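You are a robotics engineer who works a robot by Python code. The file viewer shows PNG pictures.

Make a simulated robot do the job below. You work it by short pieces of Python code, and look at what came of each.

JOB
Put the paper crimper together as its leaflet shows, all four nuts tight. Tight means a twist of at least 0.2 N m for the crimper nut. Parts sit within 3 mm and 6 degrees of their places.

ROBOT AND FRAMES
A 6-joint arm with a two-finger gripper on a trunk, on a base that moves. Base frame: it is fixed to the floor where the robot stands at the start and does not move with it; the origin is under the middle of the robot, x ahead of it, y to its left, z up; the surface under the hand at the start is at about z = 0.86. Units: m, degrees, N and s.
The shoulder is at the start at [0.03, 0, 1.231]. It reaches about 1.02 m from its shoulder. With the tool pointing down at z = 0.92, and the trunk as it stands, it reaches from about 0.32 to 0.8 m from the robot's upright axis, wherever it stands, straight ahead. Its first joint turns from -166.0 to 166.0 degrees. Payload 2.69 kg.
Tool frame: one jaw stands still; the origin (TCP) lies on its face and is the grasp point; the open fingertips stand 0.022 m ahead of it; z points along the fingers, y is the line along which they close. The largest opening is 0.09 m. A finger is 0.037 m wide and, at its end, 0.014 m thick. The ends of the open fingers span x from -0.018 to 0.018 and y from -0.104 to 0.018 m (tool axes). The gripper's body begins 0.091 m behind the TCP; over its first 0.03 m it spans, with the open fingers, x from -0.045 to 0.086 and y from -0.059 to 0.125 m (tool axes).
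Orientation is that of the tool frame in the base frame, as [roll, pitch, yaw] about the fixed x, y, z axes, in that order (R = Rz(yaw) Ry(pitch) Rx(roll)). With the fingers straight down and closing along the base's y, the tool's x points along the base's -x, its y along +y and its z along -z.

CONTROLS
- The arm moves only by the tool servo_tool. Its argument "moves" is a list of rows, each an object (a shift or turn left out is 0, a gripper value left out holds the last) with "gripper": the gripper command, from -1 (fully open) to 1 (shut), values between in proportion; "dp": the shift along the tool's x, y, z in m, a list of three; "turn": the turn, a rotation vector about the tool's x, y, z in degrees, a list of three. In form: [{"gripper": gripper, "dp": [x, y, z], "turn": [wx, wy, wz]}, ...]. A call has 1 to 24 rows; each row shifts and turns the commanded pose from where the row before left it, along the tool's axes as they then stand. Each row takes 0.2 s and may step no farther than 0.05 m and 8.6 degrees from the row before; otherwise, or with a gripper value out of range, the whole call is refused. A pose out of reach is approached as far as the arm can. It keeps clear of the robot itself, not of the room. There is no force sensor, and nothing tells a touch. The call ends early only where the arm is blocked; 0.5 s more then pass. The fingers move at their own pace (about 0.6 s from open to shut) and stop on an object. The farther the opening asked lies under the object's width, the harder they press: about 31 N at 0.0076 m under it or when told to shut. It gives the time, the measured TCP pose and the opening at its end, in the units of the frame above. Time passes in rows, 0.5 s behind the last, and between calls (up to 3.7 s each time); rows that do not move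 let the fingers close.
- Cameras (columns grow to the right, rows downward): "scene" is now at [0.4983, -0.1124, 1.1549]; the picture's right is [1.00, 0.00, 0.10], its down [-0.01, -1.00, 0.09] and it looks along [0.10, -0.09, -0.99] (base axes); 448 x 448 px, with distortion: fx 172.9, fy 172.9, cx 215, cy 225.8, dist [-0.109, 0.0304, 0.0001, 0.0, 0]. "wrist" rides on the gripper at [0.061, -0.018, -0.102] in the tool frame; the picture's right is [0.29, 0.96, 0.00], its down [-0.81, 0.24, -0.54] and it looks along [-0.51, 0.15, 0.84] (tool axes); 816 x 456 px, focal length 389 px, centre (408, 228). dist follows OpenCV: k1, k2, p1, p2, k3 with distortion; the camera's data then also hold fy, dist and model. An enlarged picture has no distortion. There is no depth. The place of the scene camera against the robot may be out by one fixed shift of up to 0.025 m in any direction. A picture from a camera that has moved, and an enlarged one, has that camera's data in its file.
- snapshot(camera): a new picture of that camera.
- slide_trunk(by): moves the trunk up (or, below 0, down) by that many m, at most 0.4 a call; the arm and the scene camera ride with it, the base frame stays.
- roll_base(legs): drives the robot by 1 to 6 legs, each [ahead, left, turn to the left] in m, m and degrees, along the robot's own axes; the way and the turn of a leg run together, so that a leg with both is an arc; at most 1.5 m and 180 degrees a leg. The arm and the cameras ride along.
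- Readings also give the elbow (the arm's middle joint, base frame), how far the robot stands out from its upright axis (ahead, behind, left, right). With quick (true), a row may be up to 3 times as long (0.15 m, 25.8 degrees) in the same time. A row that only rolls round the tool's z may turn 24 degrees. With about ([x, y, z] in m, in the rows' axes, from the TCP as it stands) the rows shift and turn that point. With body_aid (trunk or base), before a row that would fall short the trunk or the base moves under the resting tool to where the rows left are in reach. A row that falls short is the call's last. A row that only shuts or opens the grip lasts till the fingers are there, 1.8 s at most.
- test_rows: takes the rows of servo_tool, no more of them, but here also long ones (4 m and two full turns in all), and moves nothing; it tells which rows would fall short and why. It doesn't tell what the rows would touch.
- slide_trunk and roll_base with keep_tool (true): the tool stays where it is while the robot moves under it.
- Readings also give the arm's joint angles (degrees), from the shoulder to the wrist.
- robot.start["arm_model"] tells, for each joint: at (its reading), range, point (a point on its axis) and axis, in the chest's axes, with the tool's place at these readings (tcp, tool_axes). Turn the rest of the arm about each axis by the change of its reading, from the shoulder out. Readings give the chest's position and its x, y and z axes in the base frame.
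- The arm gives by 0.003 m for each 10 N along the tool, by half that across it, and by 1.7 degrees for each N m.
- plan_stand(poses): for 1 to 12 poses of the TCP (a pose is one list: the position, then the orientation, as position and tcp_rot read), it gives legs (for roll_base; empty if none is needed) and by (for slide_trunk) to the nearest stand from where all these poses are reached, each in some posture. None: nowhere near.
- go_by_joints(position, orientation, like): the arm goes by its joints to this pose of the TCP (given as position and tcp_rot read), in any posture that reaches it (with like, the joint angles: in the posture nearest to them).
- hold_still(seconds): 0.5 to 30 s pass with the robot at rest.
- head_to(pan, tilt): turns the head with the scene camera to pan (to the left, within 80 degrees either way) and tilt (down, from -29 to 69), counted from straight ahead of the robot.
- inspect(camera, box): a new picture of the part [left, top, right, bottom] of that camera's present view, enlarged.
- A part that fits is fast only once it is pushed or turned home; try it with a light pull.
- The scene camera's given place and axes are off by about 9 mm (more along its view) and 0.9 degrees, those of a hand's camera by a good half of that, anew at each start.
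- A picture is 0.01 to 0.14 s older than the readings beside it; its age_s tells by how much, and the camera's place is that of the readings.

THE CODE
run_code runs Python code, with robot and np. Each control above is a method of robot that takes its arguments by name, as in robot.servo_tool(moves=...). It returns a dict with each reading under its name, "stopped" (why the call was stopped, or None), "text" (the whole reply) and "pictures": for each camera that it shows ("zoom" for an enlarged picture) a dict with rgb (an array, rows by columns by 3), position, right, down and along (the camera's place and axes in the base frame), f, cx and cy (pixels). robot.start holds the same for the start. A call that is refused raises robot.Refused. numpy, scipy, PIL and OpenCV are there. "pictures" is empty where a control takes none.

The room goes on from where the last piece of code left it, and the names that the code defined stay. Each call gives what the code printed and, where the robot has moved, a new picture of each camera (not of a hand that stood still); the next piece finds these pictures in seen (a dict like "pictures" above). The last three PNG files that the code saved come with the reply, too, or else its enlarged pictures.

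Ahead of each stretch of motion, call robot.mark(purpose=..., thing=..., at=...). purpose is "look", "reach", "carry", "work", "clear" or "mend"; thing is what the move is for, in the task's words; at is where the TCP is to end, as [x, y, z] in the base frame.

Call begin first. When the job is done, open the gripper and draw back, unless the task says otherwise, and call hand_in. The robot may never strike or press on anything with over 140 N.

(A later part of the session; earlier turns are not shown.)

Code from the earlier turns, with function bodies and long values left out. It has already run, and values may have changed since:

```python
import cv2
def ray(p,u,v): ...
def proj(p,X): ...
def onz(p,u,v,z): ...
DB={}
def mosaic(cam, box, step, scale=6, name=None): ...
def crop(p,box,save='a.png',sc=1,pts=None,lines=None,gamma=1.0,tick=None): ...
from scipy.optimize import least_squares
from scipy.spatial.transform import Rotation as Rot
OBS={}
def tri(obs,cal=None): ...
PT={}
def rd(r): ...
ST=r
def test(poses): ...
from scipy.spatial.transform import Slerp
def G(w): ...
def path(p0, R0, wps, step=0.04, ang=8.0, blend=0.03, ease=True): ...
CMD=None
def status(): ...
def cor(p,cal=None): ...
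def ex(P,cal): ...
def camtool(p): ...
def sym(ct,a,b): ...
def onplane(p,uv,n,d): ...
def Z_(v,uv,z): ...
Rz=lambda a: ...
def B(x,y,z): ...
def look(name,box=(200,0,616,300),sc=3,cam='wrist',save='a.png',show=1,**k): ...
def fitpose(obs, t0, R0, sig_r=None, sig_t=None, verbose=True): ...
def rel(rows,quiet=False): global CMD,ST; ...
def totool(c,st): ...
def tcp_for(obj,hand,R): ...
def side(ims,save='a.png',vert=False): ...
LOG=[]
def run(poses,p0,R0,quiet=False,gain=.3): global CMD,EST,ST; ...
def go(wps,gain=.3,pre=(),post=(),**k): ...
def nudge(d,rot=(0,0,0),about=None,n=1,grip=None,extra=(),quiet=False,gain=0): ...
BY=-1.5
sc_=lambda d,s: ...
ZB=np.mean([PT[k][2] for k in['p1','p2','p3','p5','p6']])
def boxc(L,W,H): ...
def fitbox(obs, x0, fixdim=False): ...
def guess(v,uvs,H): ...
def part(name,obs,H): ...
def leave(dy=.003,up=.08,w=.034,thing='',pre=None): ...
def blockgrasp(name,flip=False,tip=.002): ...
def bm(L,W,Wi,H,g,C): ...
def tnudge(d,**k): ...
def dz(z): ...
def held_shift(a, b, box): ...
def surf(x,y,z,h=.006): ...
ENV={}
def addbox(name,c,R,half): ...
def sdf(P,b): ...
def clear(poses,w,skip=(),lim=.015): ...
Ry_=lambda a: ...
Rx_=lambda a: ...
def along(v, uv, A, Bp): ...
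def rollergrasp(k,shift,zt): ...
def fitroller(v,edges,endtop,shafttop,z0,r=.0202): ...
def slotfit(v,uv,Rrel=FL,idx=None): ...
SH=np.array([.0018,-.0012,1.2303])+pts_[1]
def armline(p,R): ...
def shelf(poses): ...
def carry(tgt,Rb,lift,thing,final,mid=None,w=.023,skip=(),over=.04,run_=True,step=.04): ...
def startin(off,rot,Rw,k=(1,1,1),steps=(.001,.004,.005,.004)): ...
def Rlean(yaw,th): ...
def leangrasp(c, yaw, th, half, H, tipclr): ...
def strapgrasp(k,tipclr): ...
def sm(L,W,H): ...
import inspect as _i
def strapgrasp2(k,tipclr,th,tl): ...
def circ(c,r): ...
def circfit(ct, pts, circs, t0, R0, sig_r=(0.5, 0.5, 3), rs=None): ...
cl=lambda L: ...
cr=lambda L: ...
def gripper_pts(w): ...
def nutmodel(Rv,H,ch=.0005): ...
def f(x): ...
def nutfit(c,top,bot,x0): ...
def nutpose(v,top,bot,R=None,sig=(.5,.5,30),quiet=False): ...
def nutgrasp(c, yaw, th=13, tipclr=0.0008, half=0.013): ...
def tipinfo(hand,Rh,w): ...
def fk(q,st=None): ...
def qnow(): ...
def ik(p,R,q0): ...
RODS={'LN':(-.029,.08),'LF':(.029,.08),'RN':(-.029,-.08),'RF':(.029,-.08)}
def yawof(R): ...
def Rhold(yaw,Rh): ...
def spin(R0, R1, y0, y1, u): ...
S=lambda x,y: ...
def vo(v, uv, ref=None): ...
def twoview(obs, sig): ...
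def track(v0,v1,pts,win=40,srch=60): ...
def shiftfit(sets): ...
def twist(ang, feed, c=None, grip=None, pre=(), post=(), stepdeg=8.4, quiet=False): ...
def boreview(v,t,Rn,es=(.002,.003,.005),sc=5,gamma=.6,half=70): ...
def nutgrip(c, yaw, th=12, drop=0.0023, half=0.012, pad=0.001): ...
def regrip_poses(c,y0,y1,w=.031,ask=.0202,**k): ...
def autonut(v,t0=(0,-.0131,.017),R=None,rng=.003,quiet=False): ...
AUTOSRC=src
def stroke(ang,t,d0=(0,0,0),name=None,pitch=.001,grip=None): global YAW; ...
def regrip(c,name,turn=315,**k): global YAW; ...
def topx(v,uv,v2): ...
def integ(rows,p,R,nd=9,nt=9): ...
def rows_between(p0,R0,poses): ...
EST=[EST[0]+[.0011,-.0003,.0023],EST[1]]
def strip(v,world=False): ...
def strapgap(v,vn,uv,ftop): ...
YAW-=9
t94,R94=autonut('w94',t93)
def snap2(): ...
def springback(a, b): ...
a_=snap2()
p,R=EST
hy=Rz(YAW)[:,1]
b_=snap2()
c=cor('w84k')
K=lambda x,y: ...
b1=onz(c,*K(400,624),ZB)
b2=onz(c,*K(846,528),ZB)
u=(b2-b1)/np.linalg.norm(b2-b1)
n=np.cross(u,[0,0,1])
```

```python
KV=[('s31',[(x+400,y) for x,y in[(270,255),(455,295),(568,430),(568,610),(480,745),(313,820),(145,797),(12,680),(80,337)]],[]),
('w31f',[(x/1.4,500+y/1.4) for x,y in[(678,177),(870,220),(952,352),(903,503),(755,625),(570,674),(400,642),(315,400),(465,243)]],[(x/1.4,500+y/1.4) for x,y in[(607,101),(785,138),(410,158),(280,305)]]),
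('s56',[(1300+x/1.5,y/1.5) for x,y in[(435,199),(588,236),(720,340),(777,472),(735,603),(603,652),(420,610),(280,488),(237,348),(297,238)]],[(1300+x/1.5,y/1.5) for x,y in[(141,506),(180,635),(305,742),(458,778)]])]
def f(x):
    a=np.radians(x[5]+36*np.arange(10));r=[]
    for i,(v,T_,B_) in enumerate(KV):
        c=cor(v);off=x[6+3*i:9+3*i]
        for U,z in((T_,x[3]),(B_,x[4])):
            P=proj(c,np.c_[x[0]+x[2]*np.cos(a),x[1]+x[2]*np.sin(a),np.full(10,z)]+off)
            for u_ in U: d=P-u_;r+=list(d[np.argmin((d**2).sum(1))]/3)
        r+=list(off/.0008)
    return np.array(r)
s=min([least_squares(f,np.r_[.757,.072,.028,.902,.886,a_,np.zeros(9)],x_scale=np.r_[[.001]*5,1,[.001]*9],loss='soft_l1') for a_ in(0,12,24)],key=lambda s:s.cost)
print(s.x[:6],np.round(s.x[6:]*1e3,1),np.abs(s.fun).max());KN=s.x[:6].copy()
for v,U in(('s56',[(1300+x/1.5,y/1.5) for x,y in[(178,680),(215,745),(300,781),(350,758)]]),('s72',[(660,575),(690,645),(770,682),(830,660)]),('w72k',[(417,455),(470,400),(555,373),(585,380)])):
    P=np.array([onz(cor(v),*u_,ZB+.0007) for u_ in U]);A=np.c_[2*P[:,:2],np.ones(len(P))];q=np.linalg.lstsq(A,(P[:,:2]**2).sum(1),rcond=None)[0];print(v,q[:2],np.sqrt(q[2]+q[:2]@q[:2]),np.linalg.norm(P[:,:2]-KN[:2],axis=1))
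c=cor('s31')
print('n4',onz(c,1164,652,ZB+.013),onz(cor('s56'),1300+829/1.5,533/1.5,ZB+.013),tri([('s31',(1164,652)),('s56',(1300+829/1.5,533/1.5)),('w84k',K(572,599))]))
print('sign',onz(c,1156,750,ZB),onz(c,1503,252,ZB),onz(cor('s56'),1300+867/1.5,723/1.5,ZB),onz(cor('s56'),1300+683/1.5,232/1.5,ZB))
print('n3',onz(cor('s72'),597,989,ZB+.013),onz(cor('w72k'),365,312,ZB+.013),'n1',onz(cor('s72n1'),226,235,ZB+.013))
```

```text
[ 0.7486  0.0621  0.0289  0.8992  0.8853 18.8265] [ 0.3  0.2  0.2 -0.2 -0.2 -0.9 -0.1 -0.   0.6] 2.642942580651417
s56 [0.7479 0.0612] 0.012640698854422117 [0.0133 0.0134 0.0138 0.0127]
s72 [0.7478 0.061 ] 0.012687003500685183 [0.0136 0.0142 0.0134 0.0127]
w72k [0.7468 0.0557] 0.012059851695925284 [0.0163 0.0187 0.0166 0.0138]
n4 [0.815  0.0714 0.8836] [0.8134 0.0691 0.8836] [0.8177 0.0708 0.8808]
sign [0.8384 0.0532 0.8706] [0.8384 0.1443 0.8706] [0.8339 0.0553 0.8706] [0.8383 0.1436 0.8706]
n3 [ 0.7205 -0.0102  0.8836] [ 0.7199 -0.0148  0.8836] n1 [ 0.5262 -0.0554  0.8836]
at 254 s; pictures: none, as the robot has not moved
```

```python
PT['n3']=np.array([.7207,-.0095,ZB+.003]);PT['n4']=np.array([.8155,.0705,ZB+.003]);PT['n1']=np.array([.5255,-.055,ZB+.003])
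def addround(name,c,r,h0,h1):
    for k_ in[k_ for k_ in ENV if k_.startswith(name)]: ENV.pop(k_)
    for i in range(3): addbox(name+'abc'[i],[c[0],c[1],(h0+h1)/2],Rz(60*i),(r*.9,r*.52,(h1-h0)/2))
for n in('n1','n3','n4'): addround(n,PT[n],.013,ZB,ZB+.013)
addround('knob',KN[:2],.029,ZB,.9005);addround('nutRF',(.4077,-.3412),.013,.9895,1.0026)
addbox('sign',(.8385,.099,.9205),Rz(-3),(.002,.045,.05));addbox('strapR',B(-.001,-.08,.1095),Rz(BY),(.04,.009,.004));addbox('strapL',B(-.001,.08,.1095),Rz(BY),(.04,.009,.004))
st0=dict(ST)
for dzT in(-.10,-.14):
    STb=ST;ST=dict(ST);ST['chest position']=np.array(STb['chest position'])+[0,0,dzT]
    for k in('LN','LF','RN'):
        x,y=RODS[k];out=[]
        for ys in(range(-30,181,15),range(-45,-211,-15)):
            q=np.array([35,30,120,0,30,0.])
            for yaw in ys:
                g,Rg=nutgrip(B(x,y,.118),yaw);q,e=ik(g,Rg,q);out.append((yaw,*q[1:]))
        o=np.array(sorted(out));print(dzT,k,'J2',o[:,1].min().round(),o[:,1].max().round(),'J3',o[:,2].max().round(),'J4',np.abs(o[:,3]).max().round(),'J5',o[:,4].min().round(),o[:,4].max().round(),'yaw at J6=-162,+160:',np.interp([162,-160],-o[:,5],o[:,0]).round())
    for pit in(0,3,5):
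        g,Rg=nutgrip(PT['n4'],0);D=Rot.from_euler('y',-pit,degrees=True).as_matrix();g=PT['n4']+D@(g-PT['n4'])+[-.004,0,0];q,e=ik(g,D@Rg,np.array([0,80,30,0,60,0.]));print('  n4',pit,np.round(q),round(e,2))
    ST=STb
```

```text
-0.1 LN J2 6.0 15.0 J3 139.0 J4 21.0 J5 23.0 51.0 yaw at J6=-162,+160: [ 155. -167.]
-0.1 LF J2 12.0 21.0 J3 130.0 J4 19.0 J5 26.0 54.0 yaw at J6=-162,+160: [ 156. -166.]
-0.1 RN J2 17.0 26.0 J3 123.0 J4 18.0 J5 28.0 58.0 yaw at J6=-162,+160: [ 133. -189.]
  n4 0 [-2. 82. 17. 12. 80.  0.] 0.0
  n4 3 [-2. 74. 33. 13. 69. -2.] 0.0
  n4 5 [-2. 72. 39. 13. 64. -3.] 0.0
-0.14 LN J2 1.0 11.0 J3 136.0 J4 18.0 J5 30.0 57.0 yaw at J6=-162,+160: [ 151. -171.]
-0.14 LF J2 8.0 17.0 J3 128.0 J4 17.0 J5 32.0 60.0 yaw at J6=-162,+160: [ 153. -169.]
-0.14 RN J2 13.0 22.0 J3 121.0 J4 16.0 J5 34.0 63.0 yaw at J6=-162,+160: [ 130. -191.]
  n4 0 [-2. 80. 15. 12. 85.  1.] 0.0
  n4 3 [-2. 72. 33. 12. 72. -1.] 0.0
  n4 5 [-2. 69. 39. 13. 67. -3.] 0.0
at 254 s; pictures: none, as the robot has not moved
```

```python
def legposes(p,R,y0,y1,R1,pts,share,step=.04,grips=None):
    wps=[]
    for i,(q,u) in enumerate(zip(pts,share)): wps.append((np.array(q,float),spin(R,R1,y0,y1,u),None if not grips else grips[i]))
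    return wps
p,R=EST;hy=Rz(YAW)[:,1]
e=p+hy*.001+[0,0,.022]
m1=np.array([.59,-.15,1.045]);Rm=Rlean(-80,12)
w1=legposes(e,R,YAW,-80,Rm,[(.47,-.28,1.05),m1],[.45,1])
ps1=[(p+hy*.001+[0,0,.01],R),(e,R)]+path(e,R,w1,blend=.03,step=.04)
g,Rg=nutgrip(PT['n3'],10,drop=.0012);app=g+Rz(10)[:,1]*.004+[0,0,.0145]
m2=m1-[0,0,.1]
w2=legposes(m2,Rm,-80,10,Rg,[app+[-.02,-.015,.022],app+[0,0,.008],app],[.85,1,1])
ps2=path(m2,Rm,w2,blend=.02,step=.04)
print(clear(ps1,.034,skip=('bench',),lim=.02),len(ps1),shelf(ps1));print(clear([(m1-[0,0,.02*i],Rm) for i in range(6)]+ps2,.034,skip=('bench',),lim=.03),len(ps2));print(test(ps1))
robot.mark(purpose='clear',thing='first nut',at=e.tolist())
if run(ps1[:2],p,R,gain=0,quiet=True):
    robot.mark(purpose='reach',thing='second nut',at=g.tolist())
    if go(w1,blend=.03,step=.04):
        pb=rd(ST)[0];ST=robot.slide_trunk(by=-.10);print(ST['stopped'],rd(ST)[0]-pb,ST['chest position'],ST['trunk travel left (down, up)'])
        EST=[EST[0]-[0,0,.1],EST[1]];CMD=(CMD[0]-[0,0,.1],CMD[1]);SH=SH-[0,0,.1];status();YAW=-80
```

```text
nutRFb-fixed 2.7@0; nutRFc-fixed 2.7@0; nutRFc-moving 6.3@0; nutRFb-moving 6.3@0; nutRFa-fixed 7.7@0; nutRFa-moving 11.4@0; rodRF-fixed 13.9@0; strapR-fixed 14.0@0; rodRF-moving 17.0@0; strapR-moving 17.7@0 17 shelf 122@16
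n3c-fixed 6.5@18; n3b-fixed 6.5@18; n3b-moving 8.4@18; n3c-moving 8.4@18; n3a-fixed 9.9@18; n3a-moving 11.7@18; knobb-fixed 12.8@18; board-moving 15.2@18; knobc-fixed 16.3@18; board-fixed 16.3@18; R1cradle-moving 18.6@14; knoba-fixed 21.0@18 13
every row is in reach
t 259.0 p [ 0.5899 -0.1499  1.0454] rot [167.9, 0.2, 99.9] open 0.034 J [17.3, 34.3, 0.0, 106.0, 11.1, 29.0, 53.6]
  err mm [-0.1  0.1  0.4] deg [-0.18 -0.13 -0.1 ]
None [ 0.0001 -0.001  -0.0987] [0.0035, -0.0015, 1.1314] [-0.2, 0.34]
t 260.7 p [ 0.59   -0.1509  0.9467] rot [167.8, 0.2, 99.8] open 0.034 J [17.3, 34.3, 0.0, 106.0, 11.1, 29.0, 53.7]
  err mm [ 0.  -0.9  1.7] deg [-0.16 -0.23 -0.2 ]
at 261 s; pictures: scene, wrist
```

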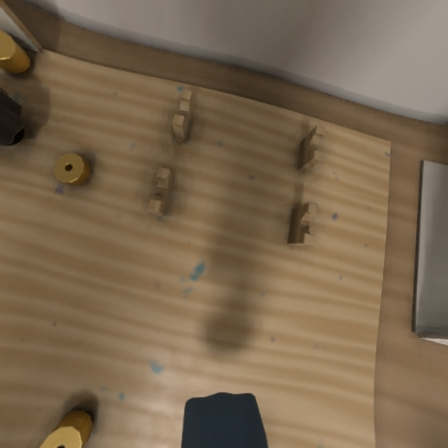

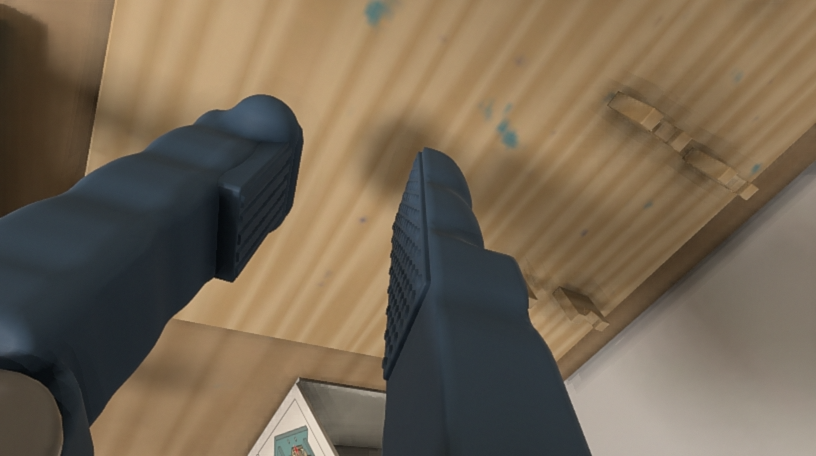

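```python
EST=[EST[0]+[0,-.0003,.0009],EST[1]]
print(shelf(ps2),test(ps2))
go(w2,blend=.02,step=.04);YAW=10
look('w96',box=(270,70,480,260),sc=5,save=None);t96,R96=autonut('w96',Rg.T@(PT['n3']-app),rng=.004)
side([DB['w96']['nutim']]);side([strip('w80'),strip('w89'),strip('w96')],'b.png',vert=True)
print(EST[0]+EST[1]@t96)
```

```text
shelf 118@10 every row is in reach
t 264.4 p [0.7196 0.0006 0.9072] rot [168.3, 0.2, -170.4] open 0.034 J [3.8, 56.7, 0.0, 67.3, 13.4, 59.1, -20.7]
  err mm [ 1.1 -2.5 -1.3] deg [-0.26 -0.25 -0.4 ]
nut in tool [ -1.83 -17.76  31.18] yaw mod 30: world 22.0, against hand 12.3 by readings [ 0.7234 -0.01    0.8731]
[ 0.7225 -0.0081  0.8739]
at 264 s; pictures: scene, wrist, a.png, b.png
```

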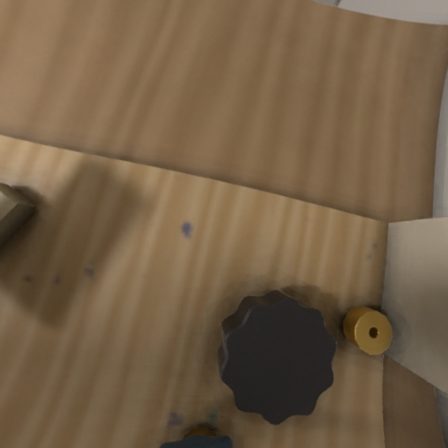

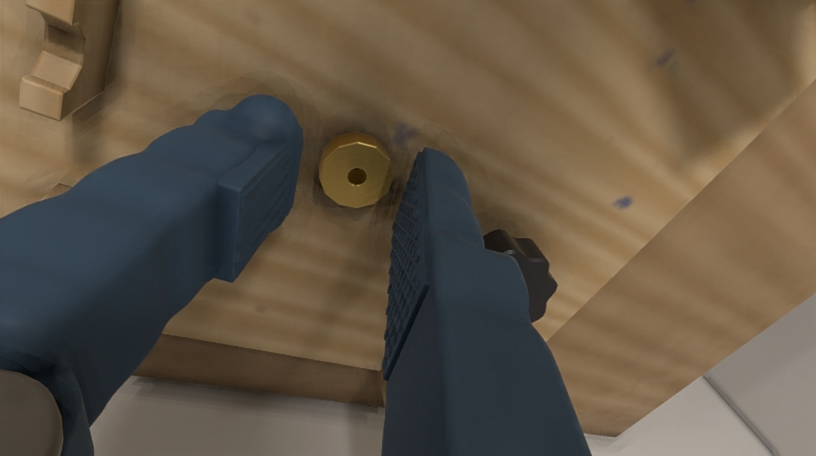

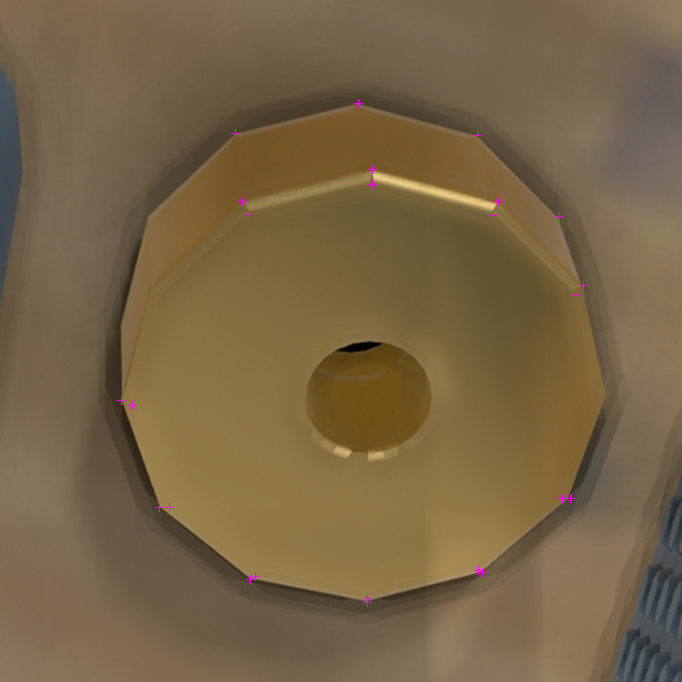

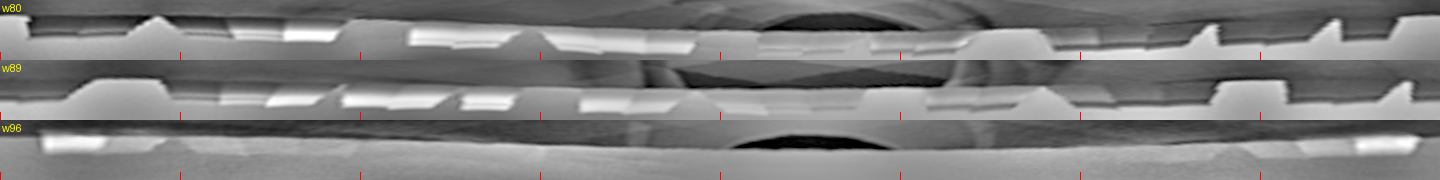

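```python
def picknut(c,yaw,name,drop=.0012,ask=.0202,gR=None):
    global YAW
    p,R=EST;g,Rg=gR or nutgrip(c,yaw,drop=drop);h2=Rz(yaw)[:,1];a_=np.degrees(Rot.from_matrix(R.T@Rg).magnitude());n=max(1,int(np.ceil(a_/8.4)));sl=Slerp([0,1],Rot.from_matrix([R,Rg]))
    m=g+h2*.003+[0,0,.009]
    ps=[(p+(m-p)*(i+1)/n,sl((i+1)/n).as_matrix(),G(.0305) if i==0 else None) for i in range(n)]+[(g+h2*.0025+[0,0,.0005],Rg),(g+h2*.0007,Rg),(g+h2*.0007,Rg),(g+h2*.0007,Rg,G(ask))]
    run(ps,p,R,gain=0);YAW=yaw
    look(name,box=(270,90,480,280),sc=5,save=None);t,Rn=autonut(name,Rg.T@(c-g));side([DB[name]['nutim']]);return t,Rn
look('s96',box=(200,200,448,430),sc=6,cam='scene',save=None)
hand,Rh=picknut(EST[0]+EST[1]@t96,14.1,'w97')
```

```text
t 265.9 p [ 0.72   -0.0008  0.8945] rot [167.7, -0.1, -166.1] open 0.0232 J [4.0, 58.9, 0.0, 65.1, 13.3, 60.4, -24.9]
  err mm [-0.2 -1.8  0.2] deg [ 0.27  0.17 -0.2 ]
nut in tool [ -0.26 -12.82  18.04] yaw mod 30: world 21.1, against hand 7.2 by readings [ 0.7223 -0.0092  0.8741]
at 266 s; pictures: scene, wrist, a.png
```

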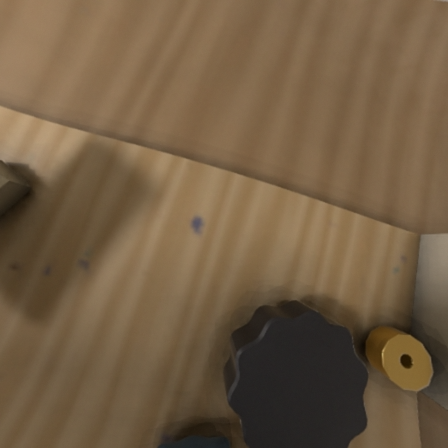

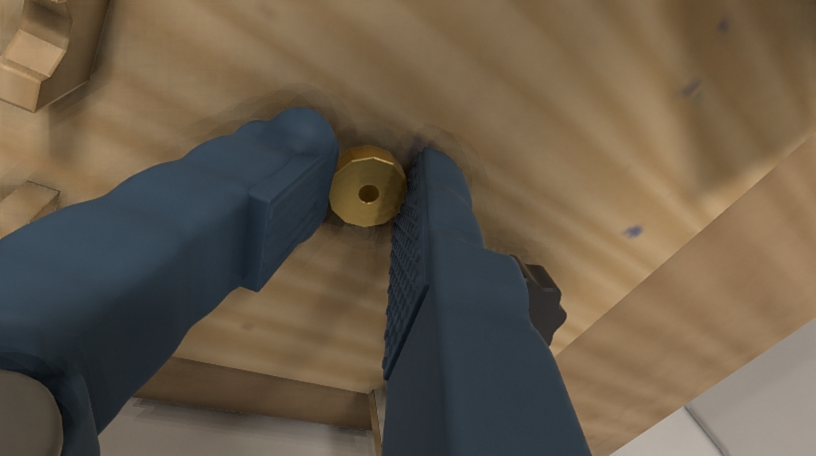

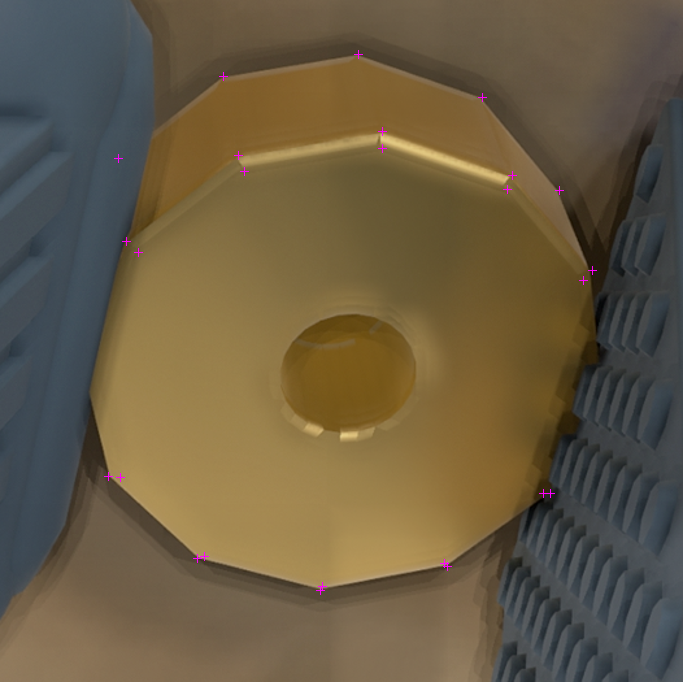

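```python
for k_ in[k_ for k_ in ENV if k_.startswith('n3')]: ENV.pop(k_)
RP={'RF':np.array([.4077,-.3412,.9976])}
for k_,(x,y) in RODS.items(): RP[k_]=RP['RF']+Rz(BY)@[x-.029,y+.08,0]
print(RP)
def carrynut(rod,y1,thing,mids,share,lift=.03):
    global YAW
    p,R=EST;Rb=Rz(y1-YAW)@R;tgt=RP[rod]+[0,0,.033]-Rb@hand
    wps=[(p+[0,0,lift],R)]+legposes(p,R,YAW,y1,Rb,mids+[tgt+[0,0,.008],tgt],share+[1,1])
    ps=path(p,R,wps,blend=.03,step=.04);sh=shelf(ps);ts_=test(ps)
    print(clear(ps,.0235,skip=('bench','board'),lim=.03),sh,len(ps),ts_)
    if int(sh.split()[1].split('@')[0])<60 or not ts_.startswith('every'): print('not run');return
    robot.mark(purpose='carry',thing=thing,at=(tgt-[0,0,.034]).tolist())
    go(wps,blend=.03,step=.04);YAW=y1;return True
if carrynut('RN',131,'second nut',[(.62,-.09,.97),(.47,-.26,1.055)],[.25,.72]):
    look('w98',box=(270,20,480,280),sc=5,save='a.png');hand,Rh=autonut('w98',hand)
    look('s98',box=(120,330,290,448),sc=6,cam='scene',save='b.png')
```

```text
{'RF': array([ 0.4077, -0.3412,  0.9976]), 'LN': array([ 0.3539, -0.1797,  0.9976]), 'LF': array([ 0.4119, -0.1813,  0.9976]), 'RN': array([ 0.3497, -0.3397,  0.9976])}
knobb-fixed 14.2@0; knobc-fixed 17.3@0; knoba-fixed 22.4@0 shelf 106@6 17 every row is in reach
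t 270.4 p [ 0.3424 -0.345   1.0511] rot [168.1, 0.2, -49.3] open 0.0232 J [41.8, 17.8, 0.0, 114.1, -15.4, 50.7, -162.5]
  err mm [-0.9  0.6  0.2] deg [ 0.22  0.06 -0.3 ]
nut in tool [ -1.07 -12.75  20.27] yaw mod 30: world 18.0, against hand 7.2 by readings [ 0.3479 -0.3387  1.0286]
at 270 s; pictures: scene, wrist, a.png, b.png
```

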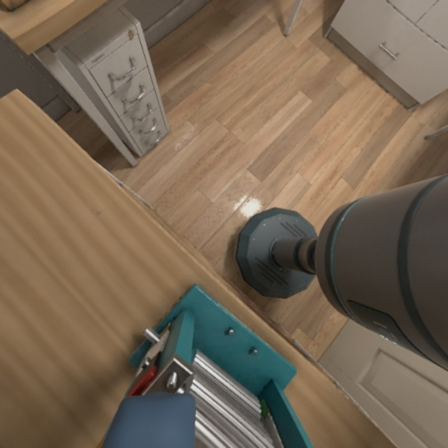

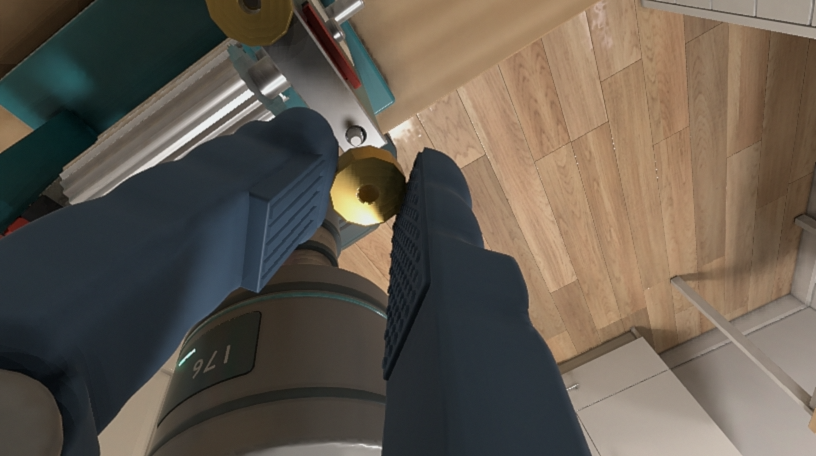

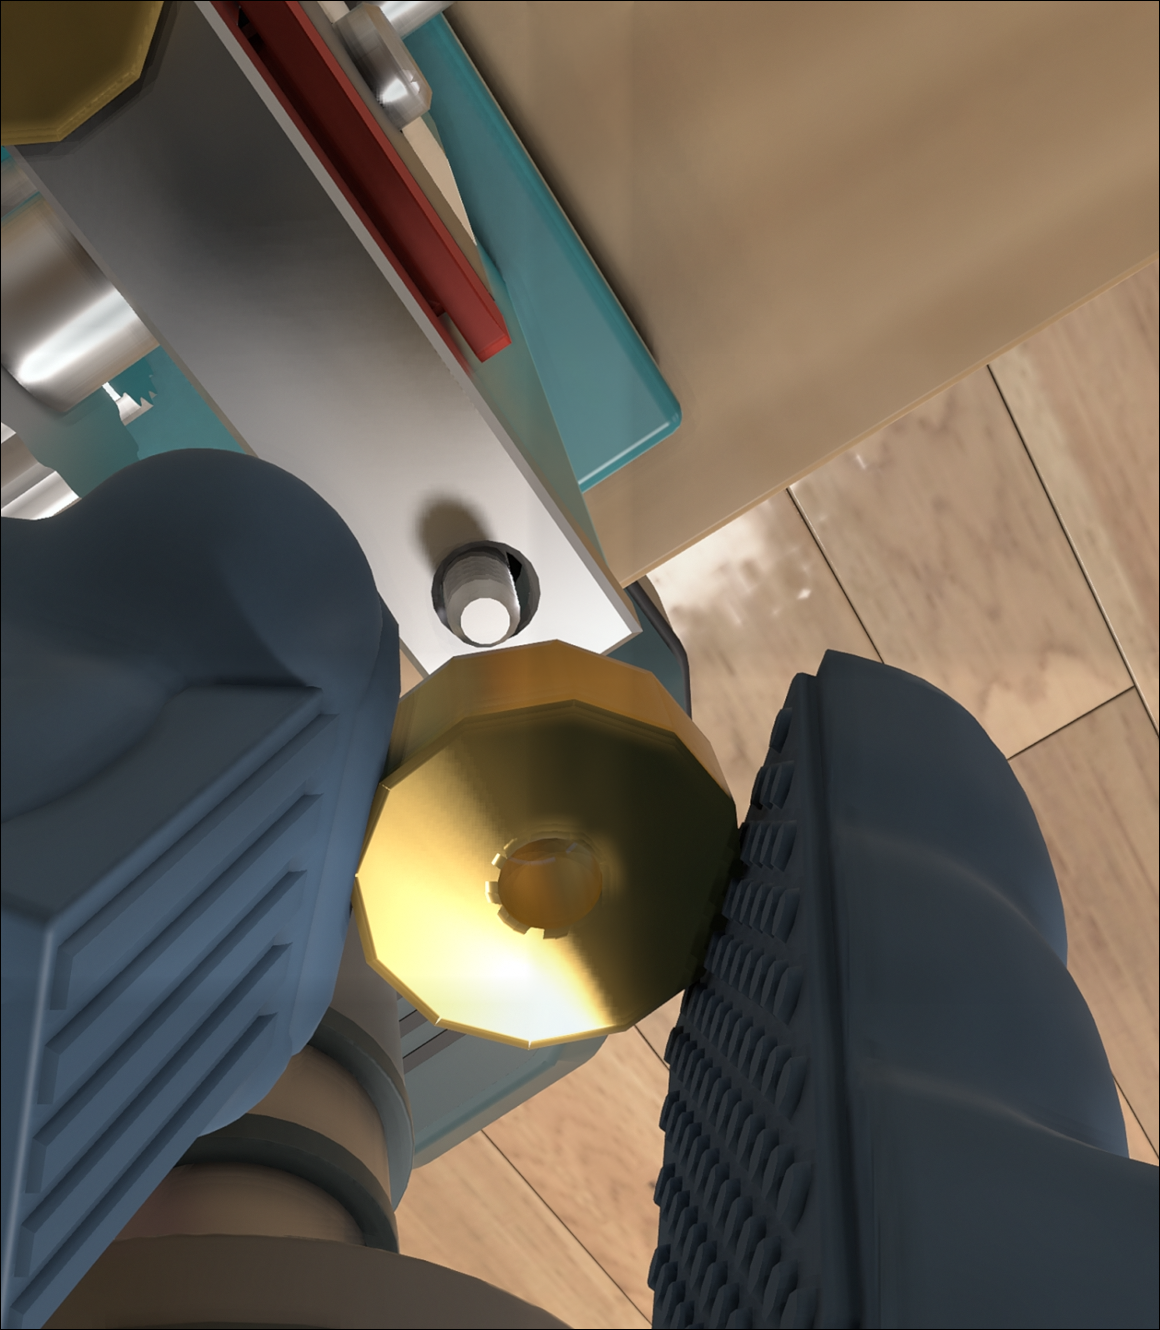

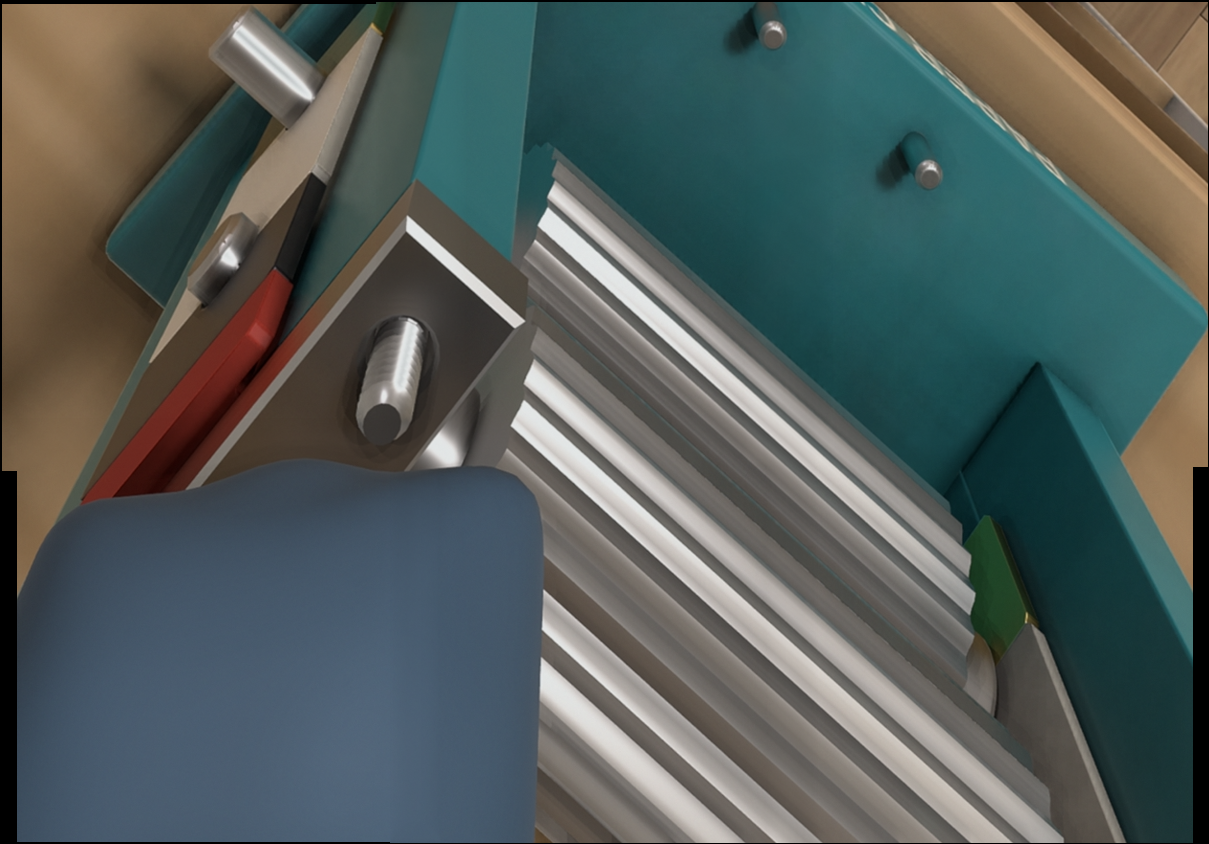

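```python
top={0:(574,700),1:(677,732),5:(623,1031),6:(529,1048),7:(437,1025),8:(371,966),9:(355,876),10:(383,788),11:(465,722)}
bot={0:(556,640),1:(651,671),11:(455,658)}
pr,Rr=rd(ST);th_,Rh_=nutpose('w98',top,bot,R=Rr,sig=(1,1,30))
a_=topx('w97',(250,270),'w98');side([crop('w97',[250,270,720,740],None,1.5),crop('w98',[a_[0],a_[1],a_[0]+470,a_[1]+470],None,1.5)])
T=tri([('s98',(381,424)),('w98',(485,621))]);print('tip',T,'from nut',(T-(pr+Rr@th_))*1e3,'from nut (as picked)',(T-(pr+Rr@DB['w97']['nut'][:3]))*1e3)
print(proj(cor('w98'),T),proj(cor('s98'),T))
```

```text
nut in tool [ -0.77 -12.79  19.22] world rpy [  1.24  -0.31 -41.74] rms 2.1
tip [ 0.349  -0.3392  0.9978] from nut [  0.6554  -0.4427 -31.8828] from nut (as picked) [  0.1075  -0.2343 -33.0243]
[[488.6715 616.7194]] [[384.4591 426.9885]]
at 270 s; pictures: a.png
```

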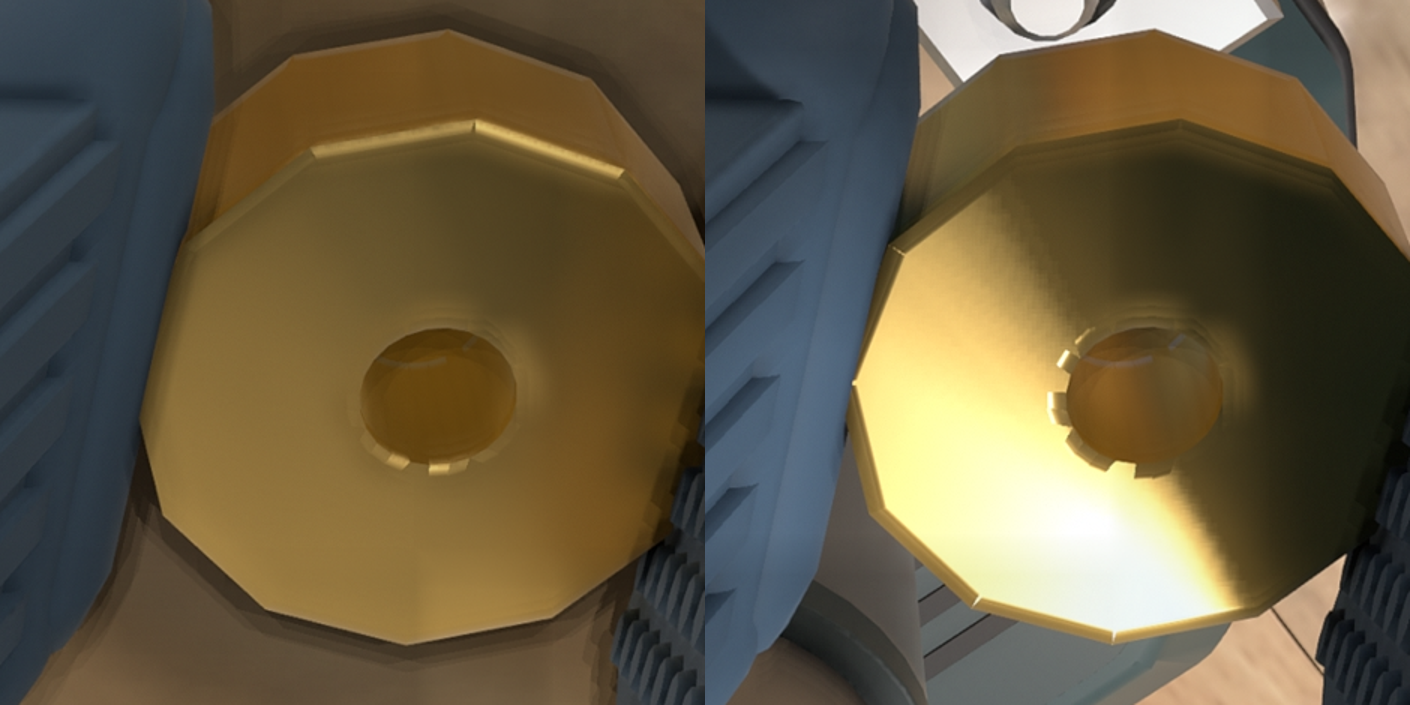

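```python
hand=np.array([-.0004,-.0128,.0183])
nudge([.0003,-.0003,-.018],extra=[dz(-.011),dz(-.0035),dz(-.002)])
look('w99',box=(270,90,480,280),sc=5,save=None);t99,R99=autonut('w99',hand)
a1,a2=boreview('w99',hand,R99,es=(.001,.002,.003),sc=4);side([DB['w99']['nutim'],a2],'b.png')
print(EST[0]+EST[1]@hand)
if LOG[-1][0][2]<.0022:
    robot.mark(purpose='work',thing='second nut',at=nutgrip(EST[0]+EST[1]@hand,YAW-315)[0].tolist())
    t100,R100=stroke(-315,hand,(0,0,0),'w100')
    side([strip(v) for v in('w99','w100')],'c.png',vert=True)
```

```text
t 271.5 p [ 0.3441 -0.3455  1.0185] rot [168.0, 0.0, -49.2] open 0.0232 J [41.8, 20.8, 0.0, 115.6, -16.5, 46.3, -160.8]
  err mm [0.8 0.3 2. ] deg [-0.07 -0.02 -0.11]
nut in tool [ -1.28 -12.8   20.48] yaw mod 30: world 19.4, against hand 8.6 by readings [ 0.3495 -0.3391  0.9958]
[ 0.3496 -0.3397  0.9959]
t 280.0 p [ 0.349  -0.3486  1.017 ] rot [168.1, -0.3, -3.9] open 0.0229 J [43.0, 17.6, 0.0, 121.1, -16.0, 34.5, 153.7]
  err mm [-0.4 -0.1  1.4] deg [ 0.04 -0.36  0.19]
nut in tool [ -1.4  -12.81  20.01] yaw mod 30: world 3.8, against hand 7.8 by readings [ 0.3483 -0.3401  0.9948]
by command [ 0.3486 -0.34    0.9934]
at 280 s; pictures: scene, wrist, b.png, a.png, c.png
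```

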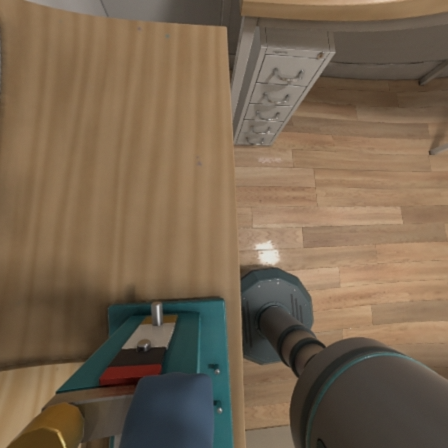

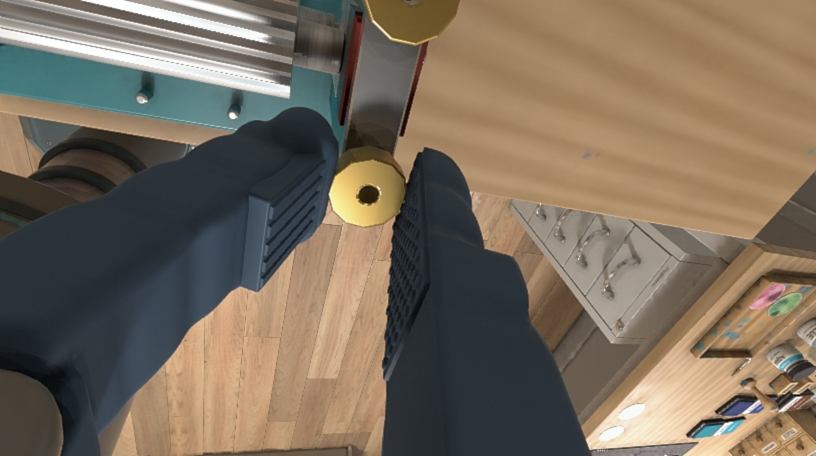

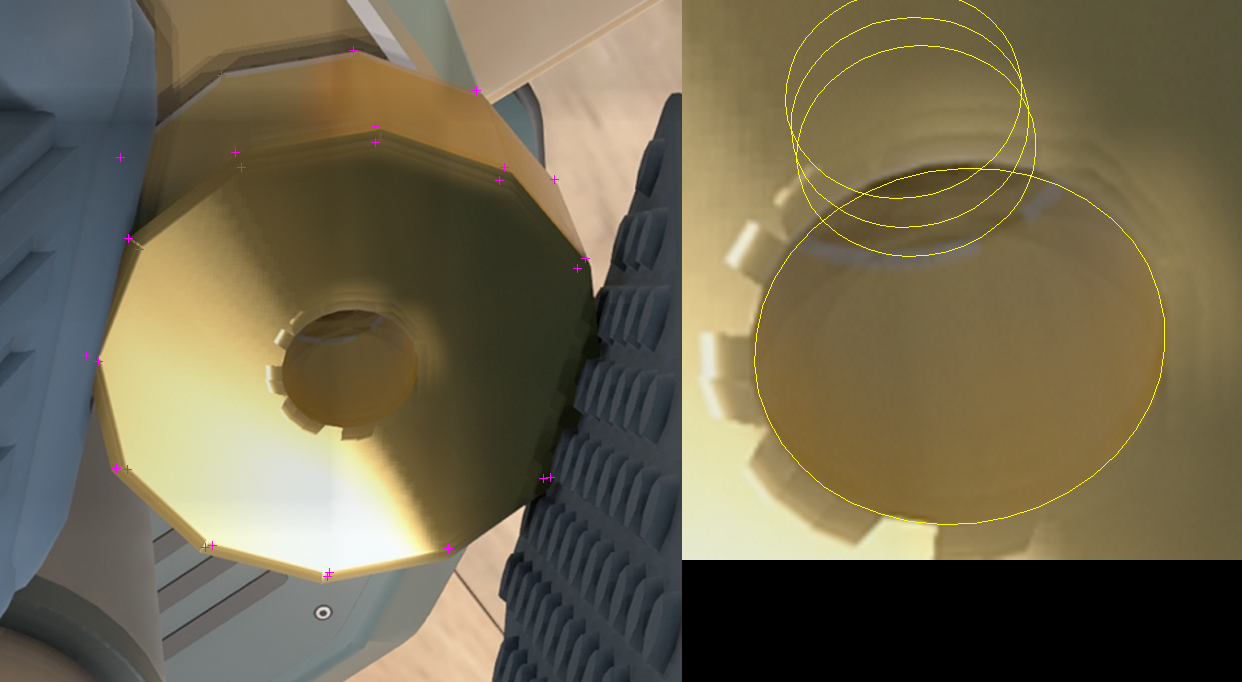

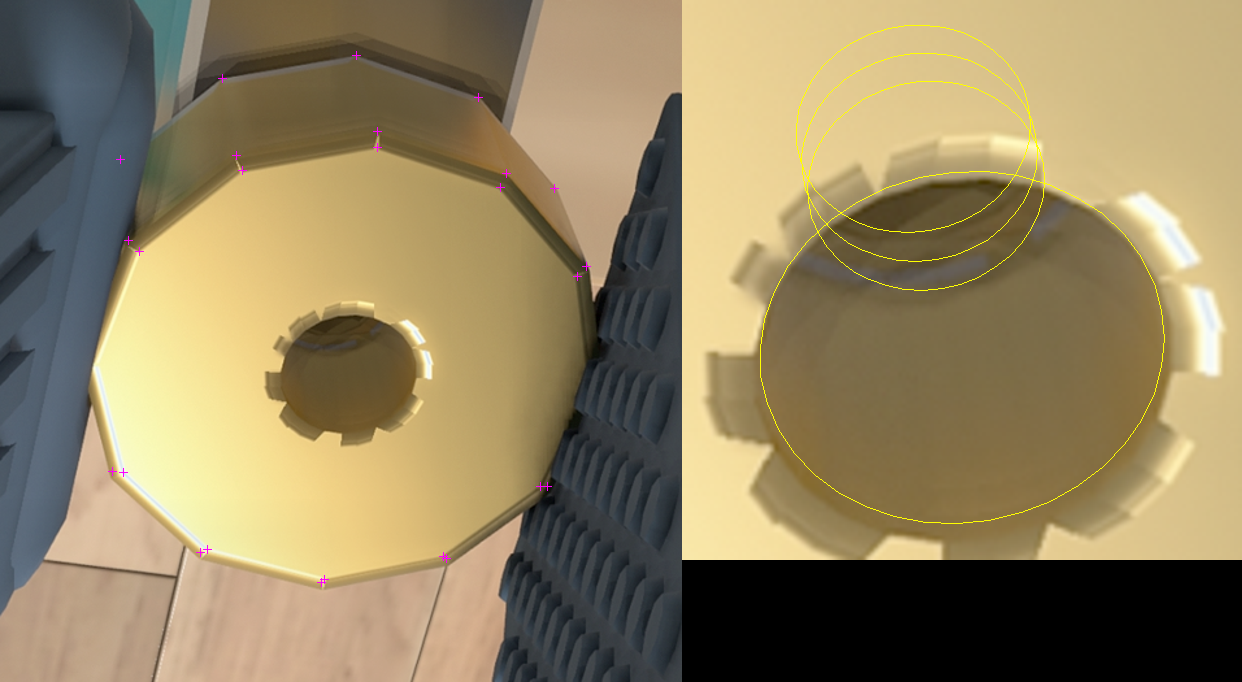

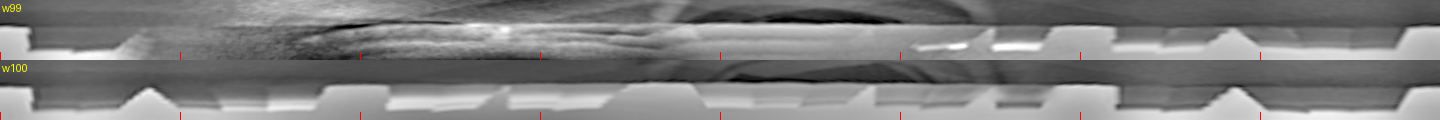

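```python
src=AUTOSRC.replace("return -np.mean(s**.25)","return -np.mean(s**.25)*(1-.02*((x[2]-t0[2])/.0005)**2)");exec(src)
NV=[100]
def nv(): NV[0]+=1;return 'w%d'%NV[0]
HN=np.array([0,-.01285,.0179])
def regrip(c,name,turn=315,**k):
    global YAW
    ps=regrip_poses(c,YAW,YAW+turn,drop=.0013,**k);cl_=clear(ps[2:-5],.031,skip=('bench','board'),lim=.004)
    if cl_: print('near:',cl_)
    ok=run(ps,*EST,gain=0);YAW+=turn
    look(name,box=(270,90,480,280),sc=5,save=None);t2,R2=autonut(name,HN);return ok,t2
def cycle(rod,turned,ang,thing,turn=315,ask=.0202):
    # turned: degrees screwed on so far
    c=RP[rod]-[0,0,.001+turned/360*.001]
    robot.mark(purpose='work',thing=thing,at=nutgrip(c,YAW+turn-ang)[0].tolist())
    v0=nv();ok,t=regrip(c,v0,turn,ask=ask);d=c-(EST[0]+EST[1]@t);print('  off mm',np.round(d*1e3,1))
    if not ok or np.abs(d).max()>.002 or not .0222<ST['opening']<.0242: print('hold is off');side([DB[v0]['nutim']]);return False
    v1=nv();stroke(-ang,t,d*[.5,.5,0],v1);STR.extend([v0,v1]);return not ST['stopped']
RP['RN']=np.array([.3493,-.3397,.9976]);STR=['w100']
ok=cycle('RN',315,315,'second nut') and cycle('RN',630,315,'second nut')
side([strip(v) for v in STR],'b.png',vert=True)
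```

```text
t 285.4 p [ 0.343  -0.3448  1.0157] rot [168.0, -0.3, -49.1] open 0.0236 J [41.9, 20.8, 0.0, 116.2, -16.9, 45.4, -160.6]
  err mm [ 0.7  1.  -0.3] deg [-0.23 -0.2  -0.1 ]
nut in tool [ -1.27 -12.82  17.77] yaw mod 30: world 3.6, against hand 22.8 by readings [ 0.3489 -0.3381  0.9956]
  off mm [ 1.2 -0.7 -0.2]
t 293.7 p [ 0.3496 -0.349   1.0156] rot [167.9, 0.0, -4.2] open 0.0234 J [42.8, 17.9, 0.0, 121.1, -16.7, 34.4, 154.7]
  err mm [ 0.2 -0.7  0.5] deg [-0.1   0.01 -0.2 ]
nut in tool [ -2.04 -12.85  17.96] yaw mod 30: world 18.6, against hand 22.8 by readings [ 0.3482 -0.3401  0.9953]
by command [ 0.3479 -0.3393  0.9949]
t 299.3 p [ 0.3415 -0.3451  1.0139] rot [168.1, 0.0, -48.8] open 0.0234 J [41.9, 21.0, 0.0, 116.2, -16.8, 45.3, -160.9]
  err mm [-0.8  0.7 -1.2] deg [ 0.07 -0.08  0.2 ]
nut in tool [ -0.91 -12.9   17.63] yaw mod 30: world 19.8, against hand 8.6 by readings [ 0.3477 -0.3385  0.994 ]
  off mm [ 0.8 -0.5 -0.4]
t 307.6 p [ 0.3511 -0.3492  1.0133] rot [168.0, -0.2, -4.2] open 0.0235 J [43.0, 17.9, 0.0, 121.3, -16.5, 34.1, 154.3]
  err mm [ 1.9 -0.7 -1. ] deg [-0.01 -0.2  -0.2 ]
nut in tool [ -1.67 -12.85  17.82] yaw mod 30: world 3.5, against hand 7.7 by readings [ 0.3502 -0.3402  0.9932]
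by command [ 0.3481 -0.3395  0.9942]
at 308 s; pictures: scene, wrist, a.png, b.png
```

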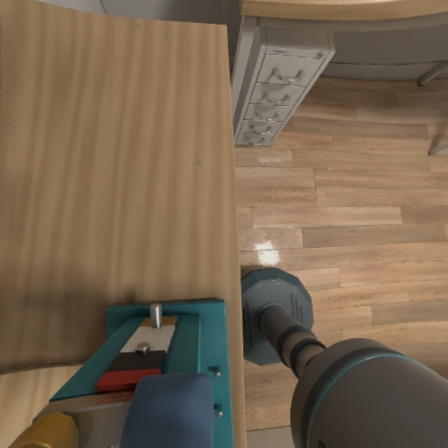

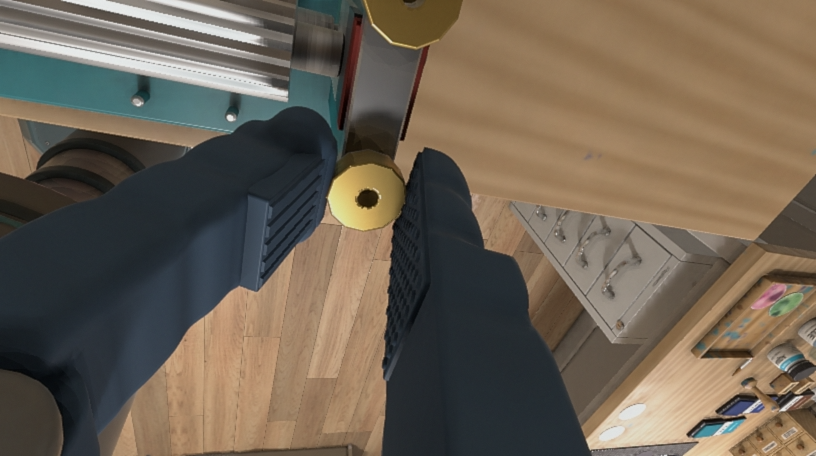

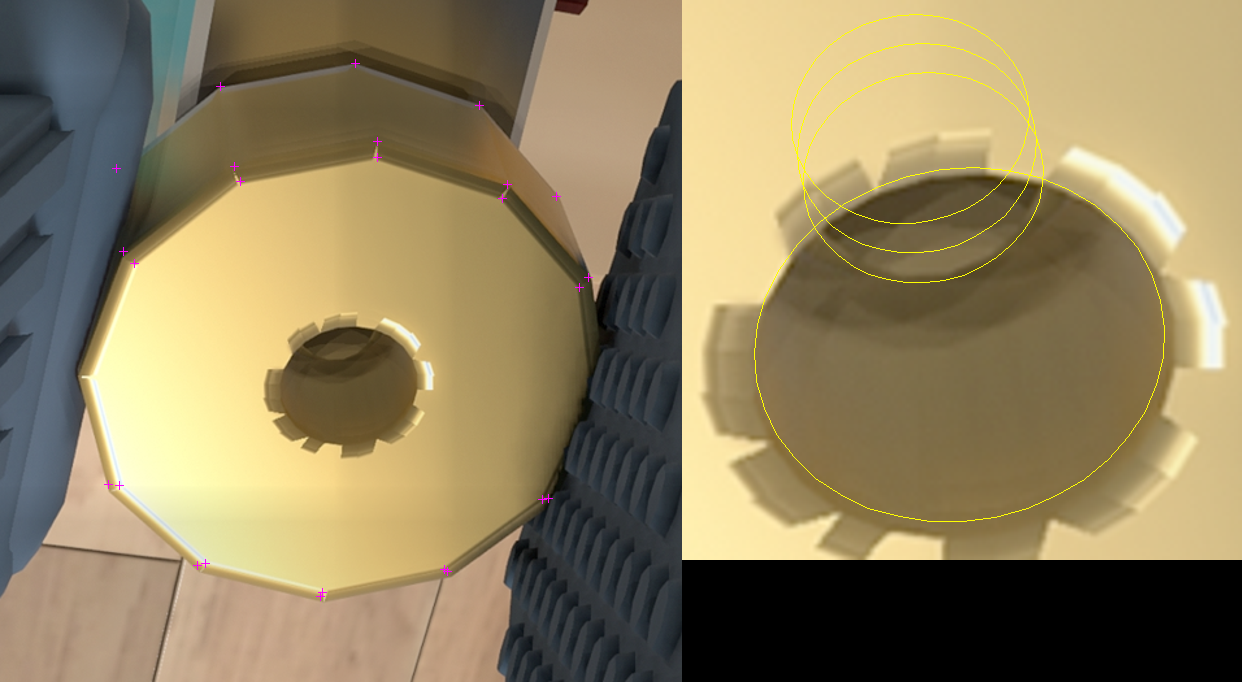

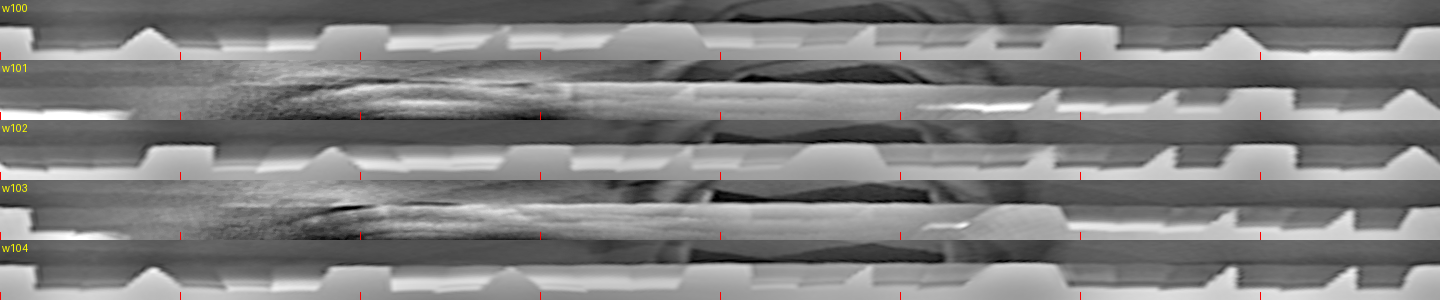

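```python
src=_i.getsource(cycle).replace("d*[.5,.5,0]","(0,0,0)");exec(src)
RP['RN']=np.array([.3484,-.3393,.9976]);STR=['w104']
ok=cycle('RN',945,315,'second nut') and cycle('RN',1260,200,'second nut',ask=.019)
side([strip(v) for v in STR],'b.png',vert=True)
```

```text
t 313.0 p [ 0.3417 -0.3444  1.0145] rot [168.0, 0.1, -48.9] open 0.0235 J [41.9, 21.0, 0.0, 116.2, -16.8, 45.4, -161.0]
  err mm [0.3 1.  0.2] deg [0.08 0.07 0.1 ]
nut in tool [  0.28 -12.9   18.01] yaw mod 30: world 2.8, against hand 21.7 by readings [ 0.3485 -0.3388  0.9942]
  off mm [0.1 0.5 0. ]
t 321.7 p [ 0.348  -0.3504  1.0136] rot [168.1, -0.2, -4.0] open 0.0239 J [43.2, 17.8, 0.0, 121.4, -16.3, 33.9, 153.9]
  err mm [ 0.6 -1.8  0.2] deg [ 0.09 -0.21  0.  ]
nut in tool [ -0.32 -12.97  18.06] yaw mod 30: world 18.6, against hand 22.6 by readings [ 0.3484 -0.3414  0.9932]
by command [ 0.3477 -0.3397  0.993 ]
t 327.5 p [ 0.3419 -0.3452  1.0129] rot [168.0, 0.5, -49.2] open 0.0229 J [42.0, 21.3, 0.0, 115.9, -16.4, 45.8, -161.2]
  err mm [ 0.5  0.2 -0.5] deg [ 0.38  0.33 -0.2 ]
nut in tool [  0.05 -12.8   18.19] yaw mod 30: world 19.5, against hand 8.6 by readings [ 0.3484 -0.3394  0.9925]
  off mm [0.4 0.4 0.2]
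t 332.6 p [ 0.3585 -0.3374  1.0125] rot [167.6, 0.2, 111.5] open 0.0229 J [51.8, 19.4, 0.0, 119.1, 18.8, 39.2, 2.2]
  err mm [ 2.3 -0.8 -0.3] deg [-0.04 -0.45  0.5 ]
nut in tool [ -0.53 -12.7   17.3 ] yaw mod 30: world 29.4, against hand 7.8 by readings [ 0.3506 -0.3411  0.9929]
by command [ 0.3482 -0.3403  0.9933]
at 333 s; pictures: scene, wrist, a.png, b.png
```

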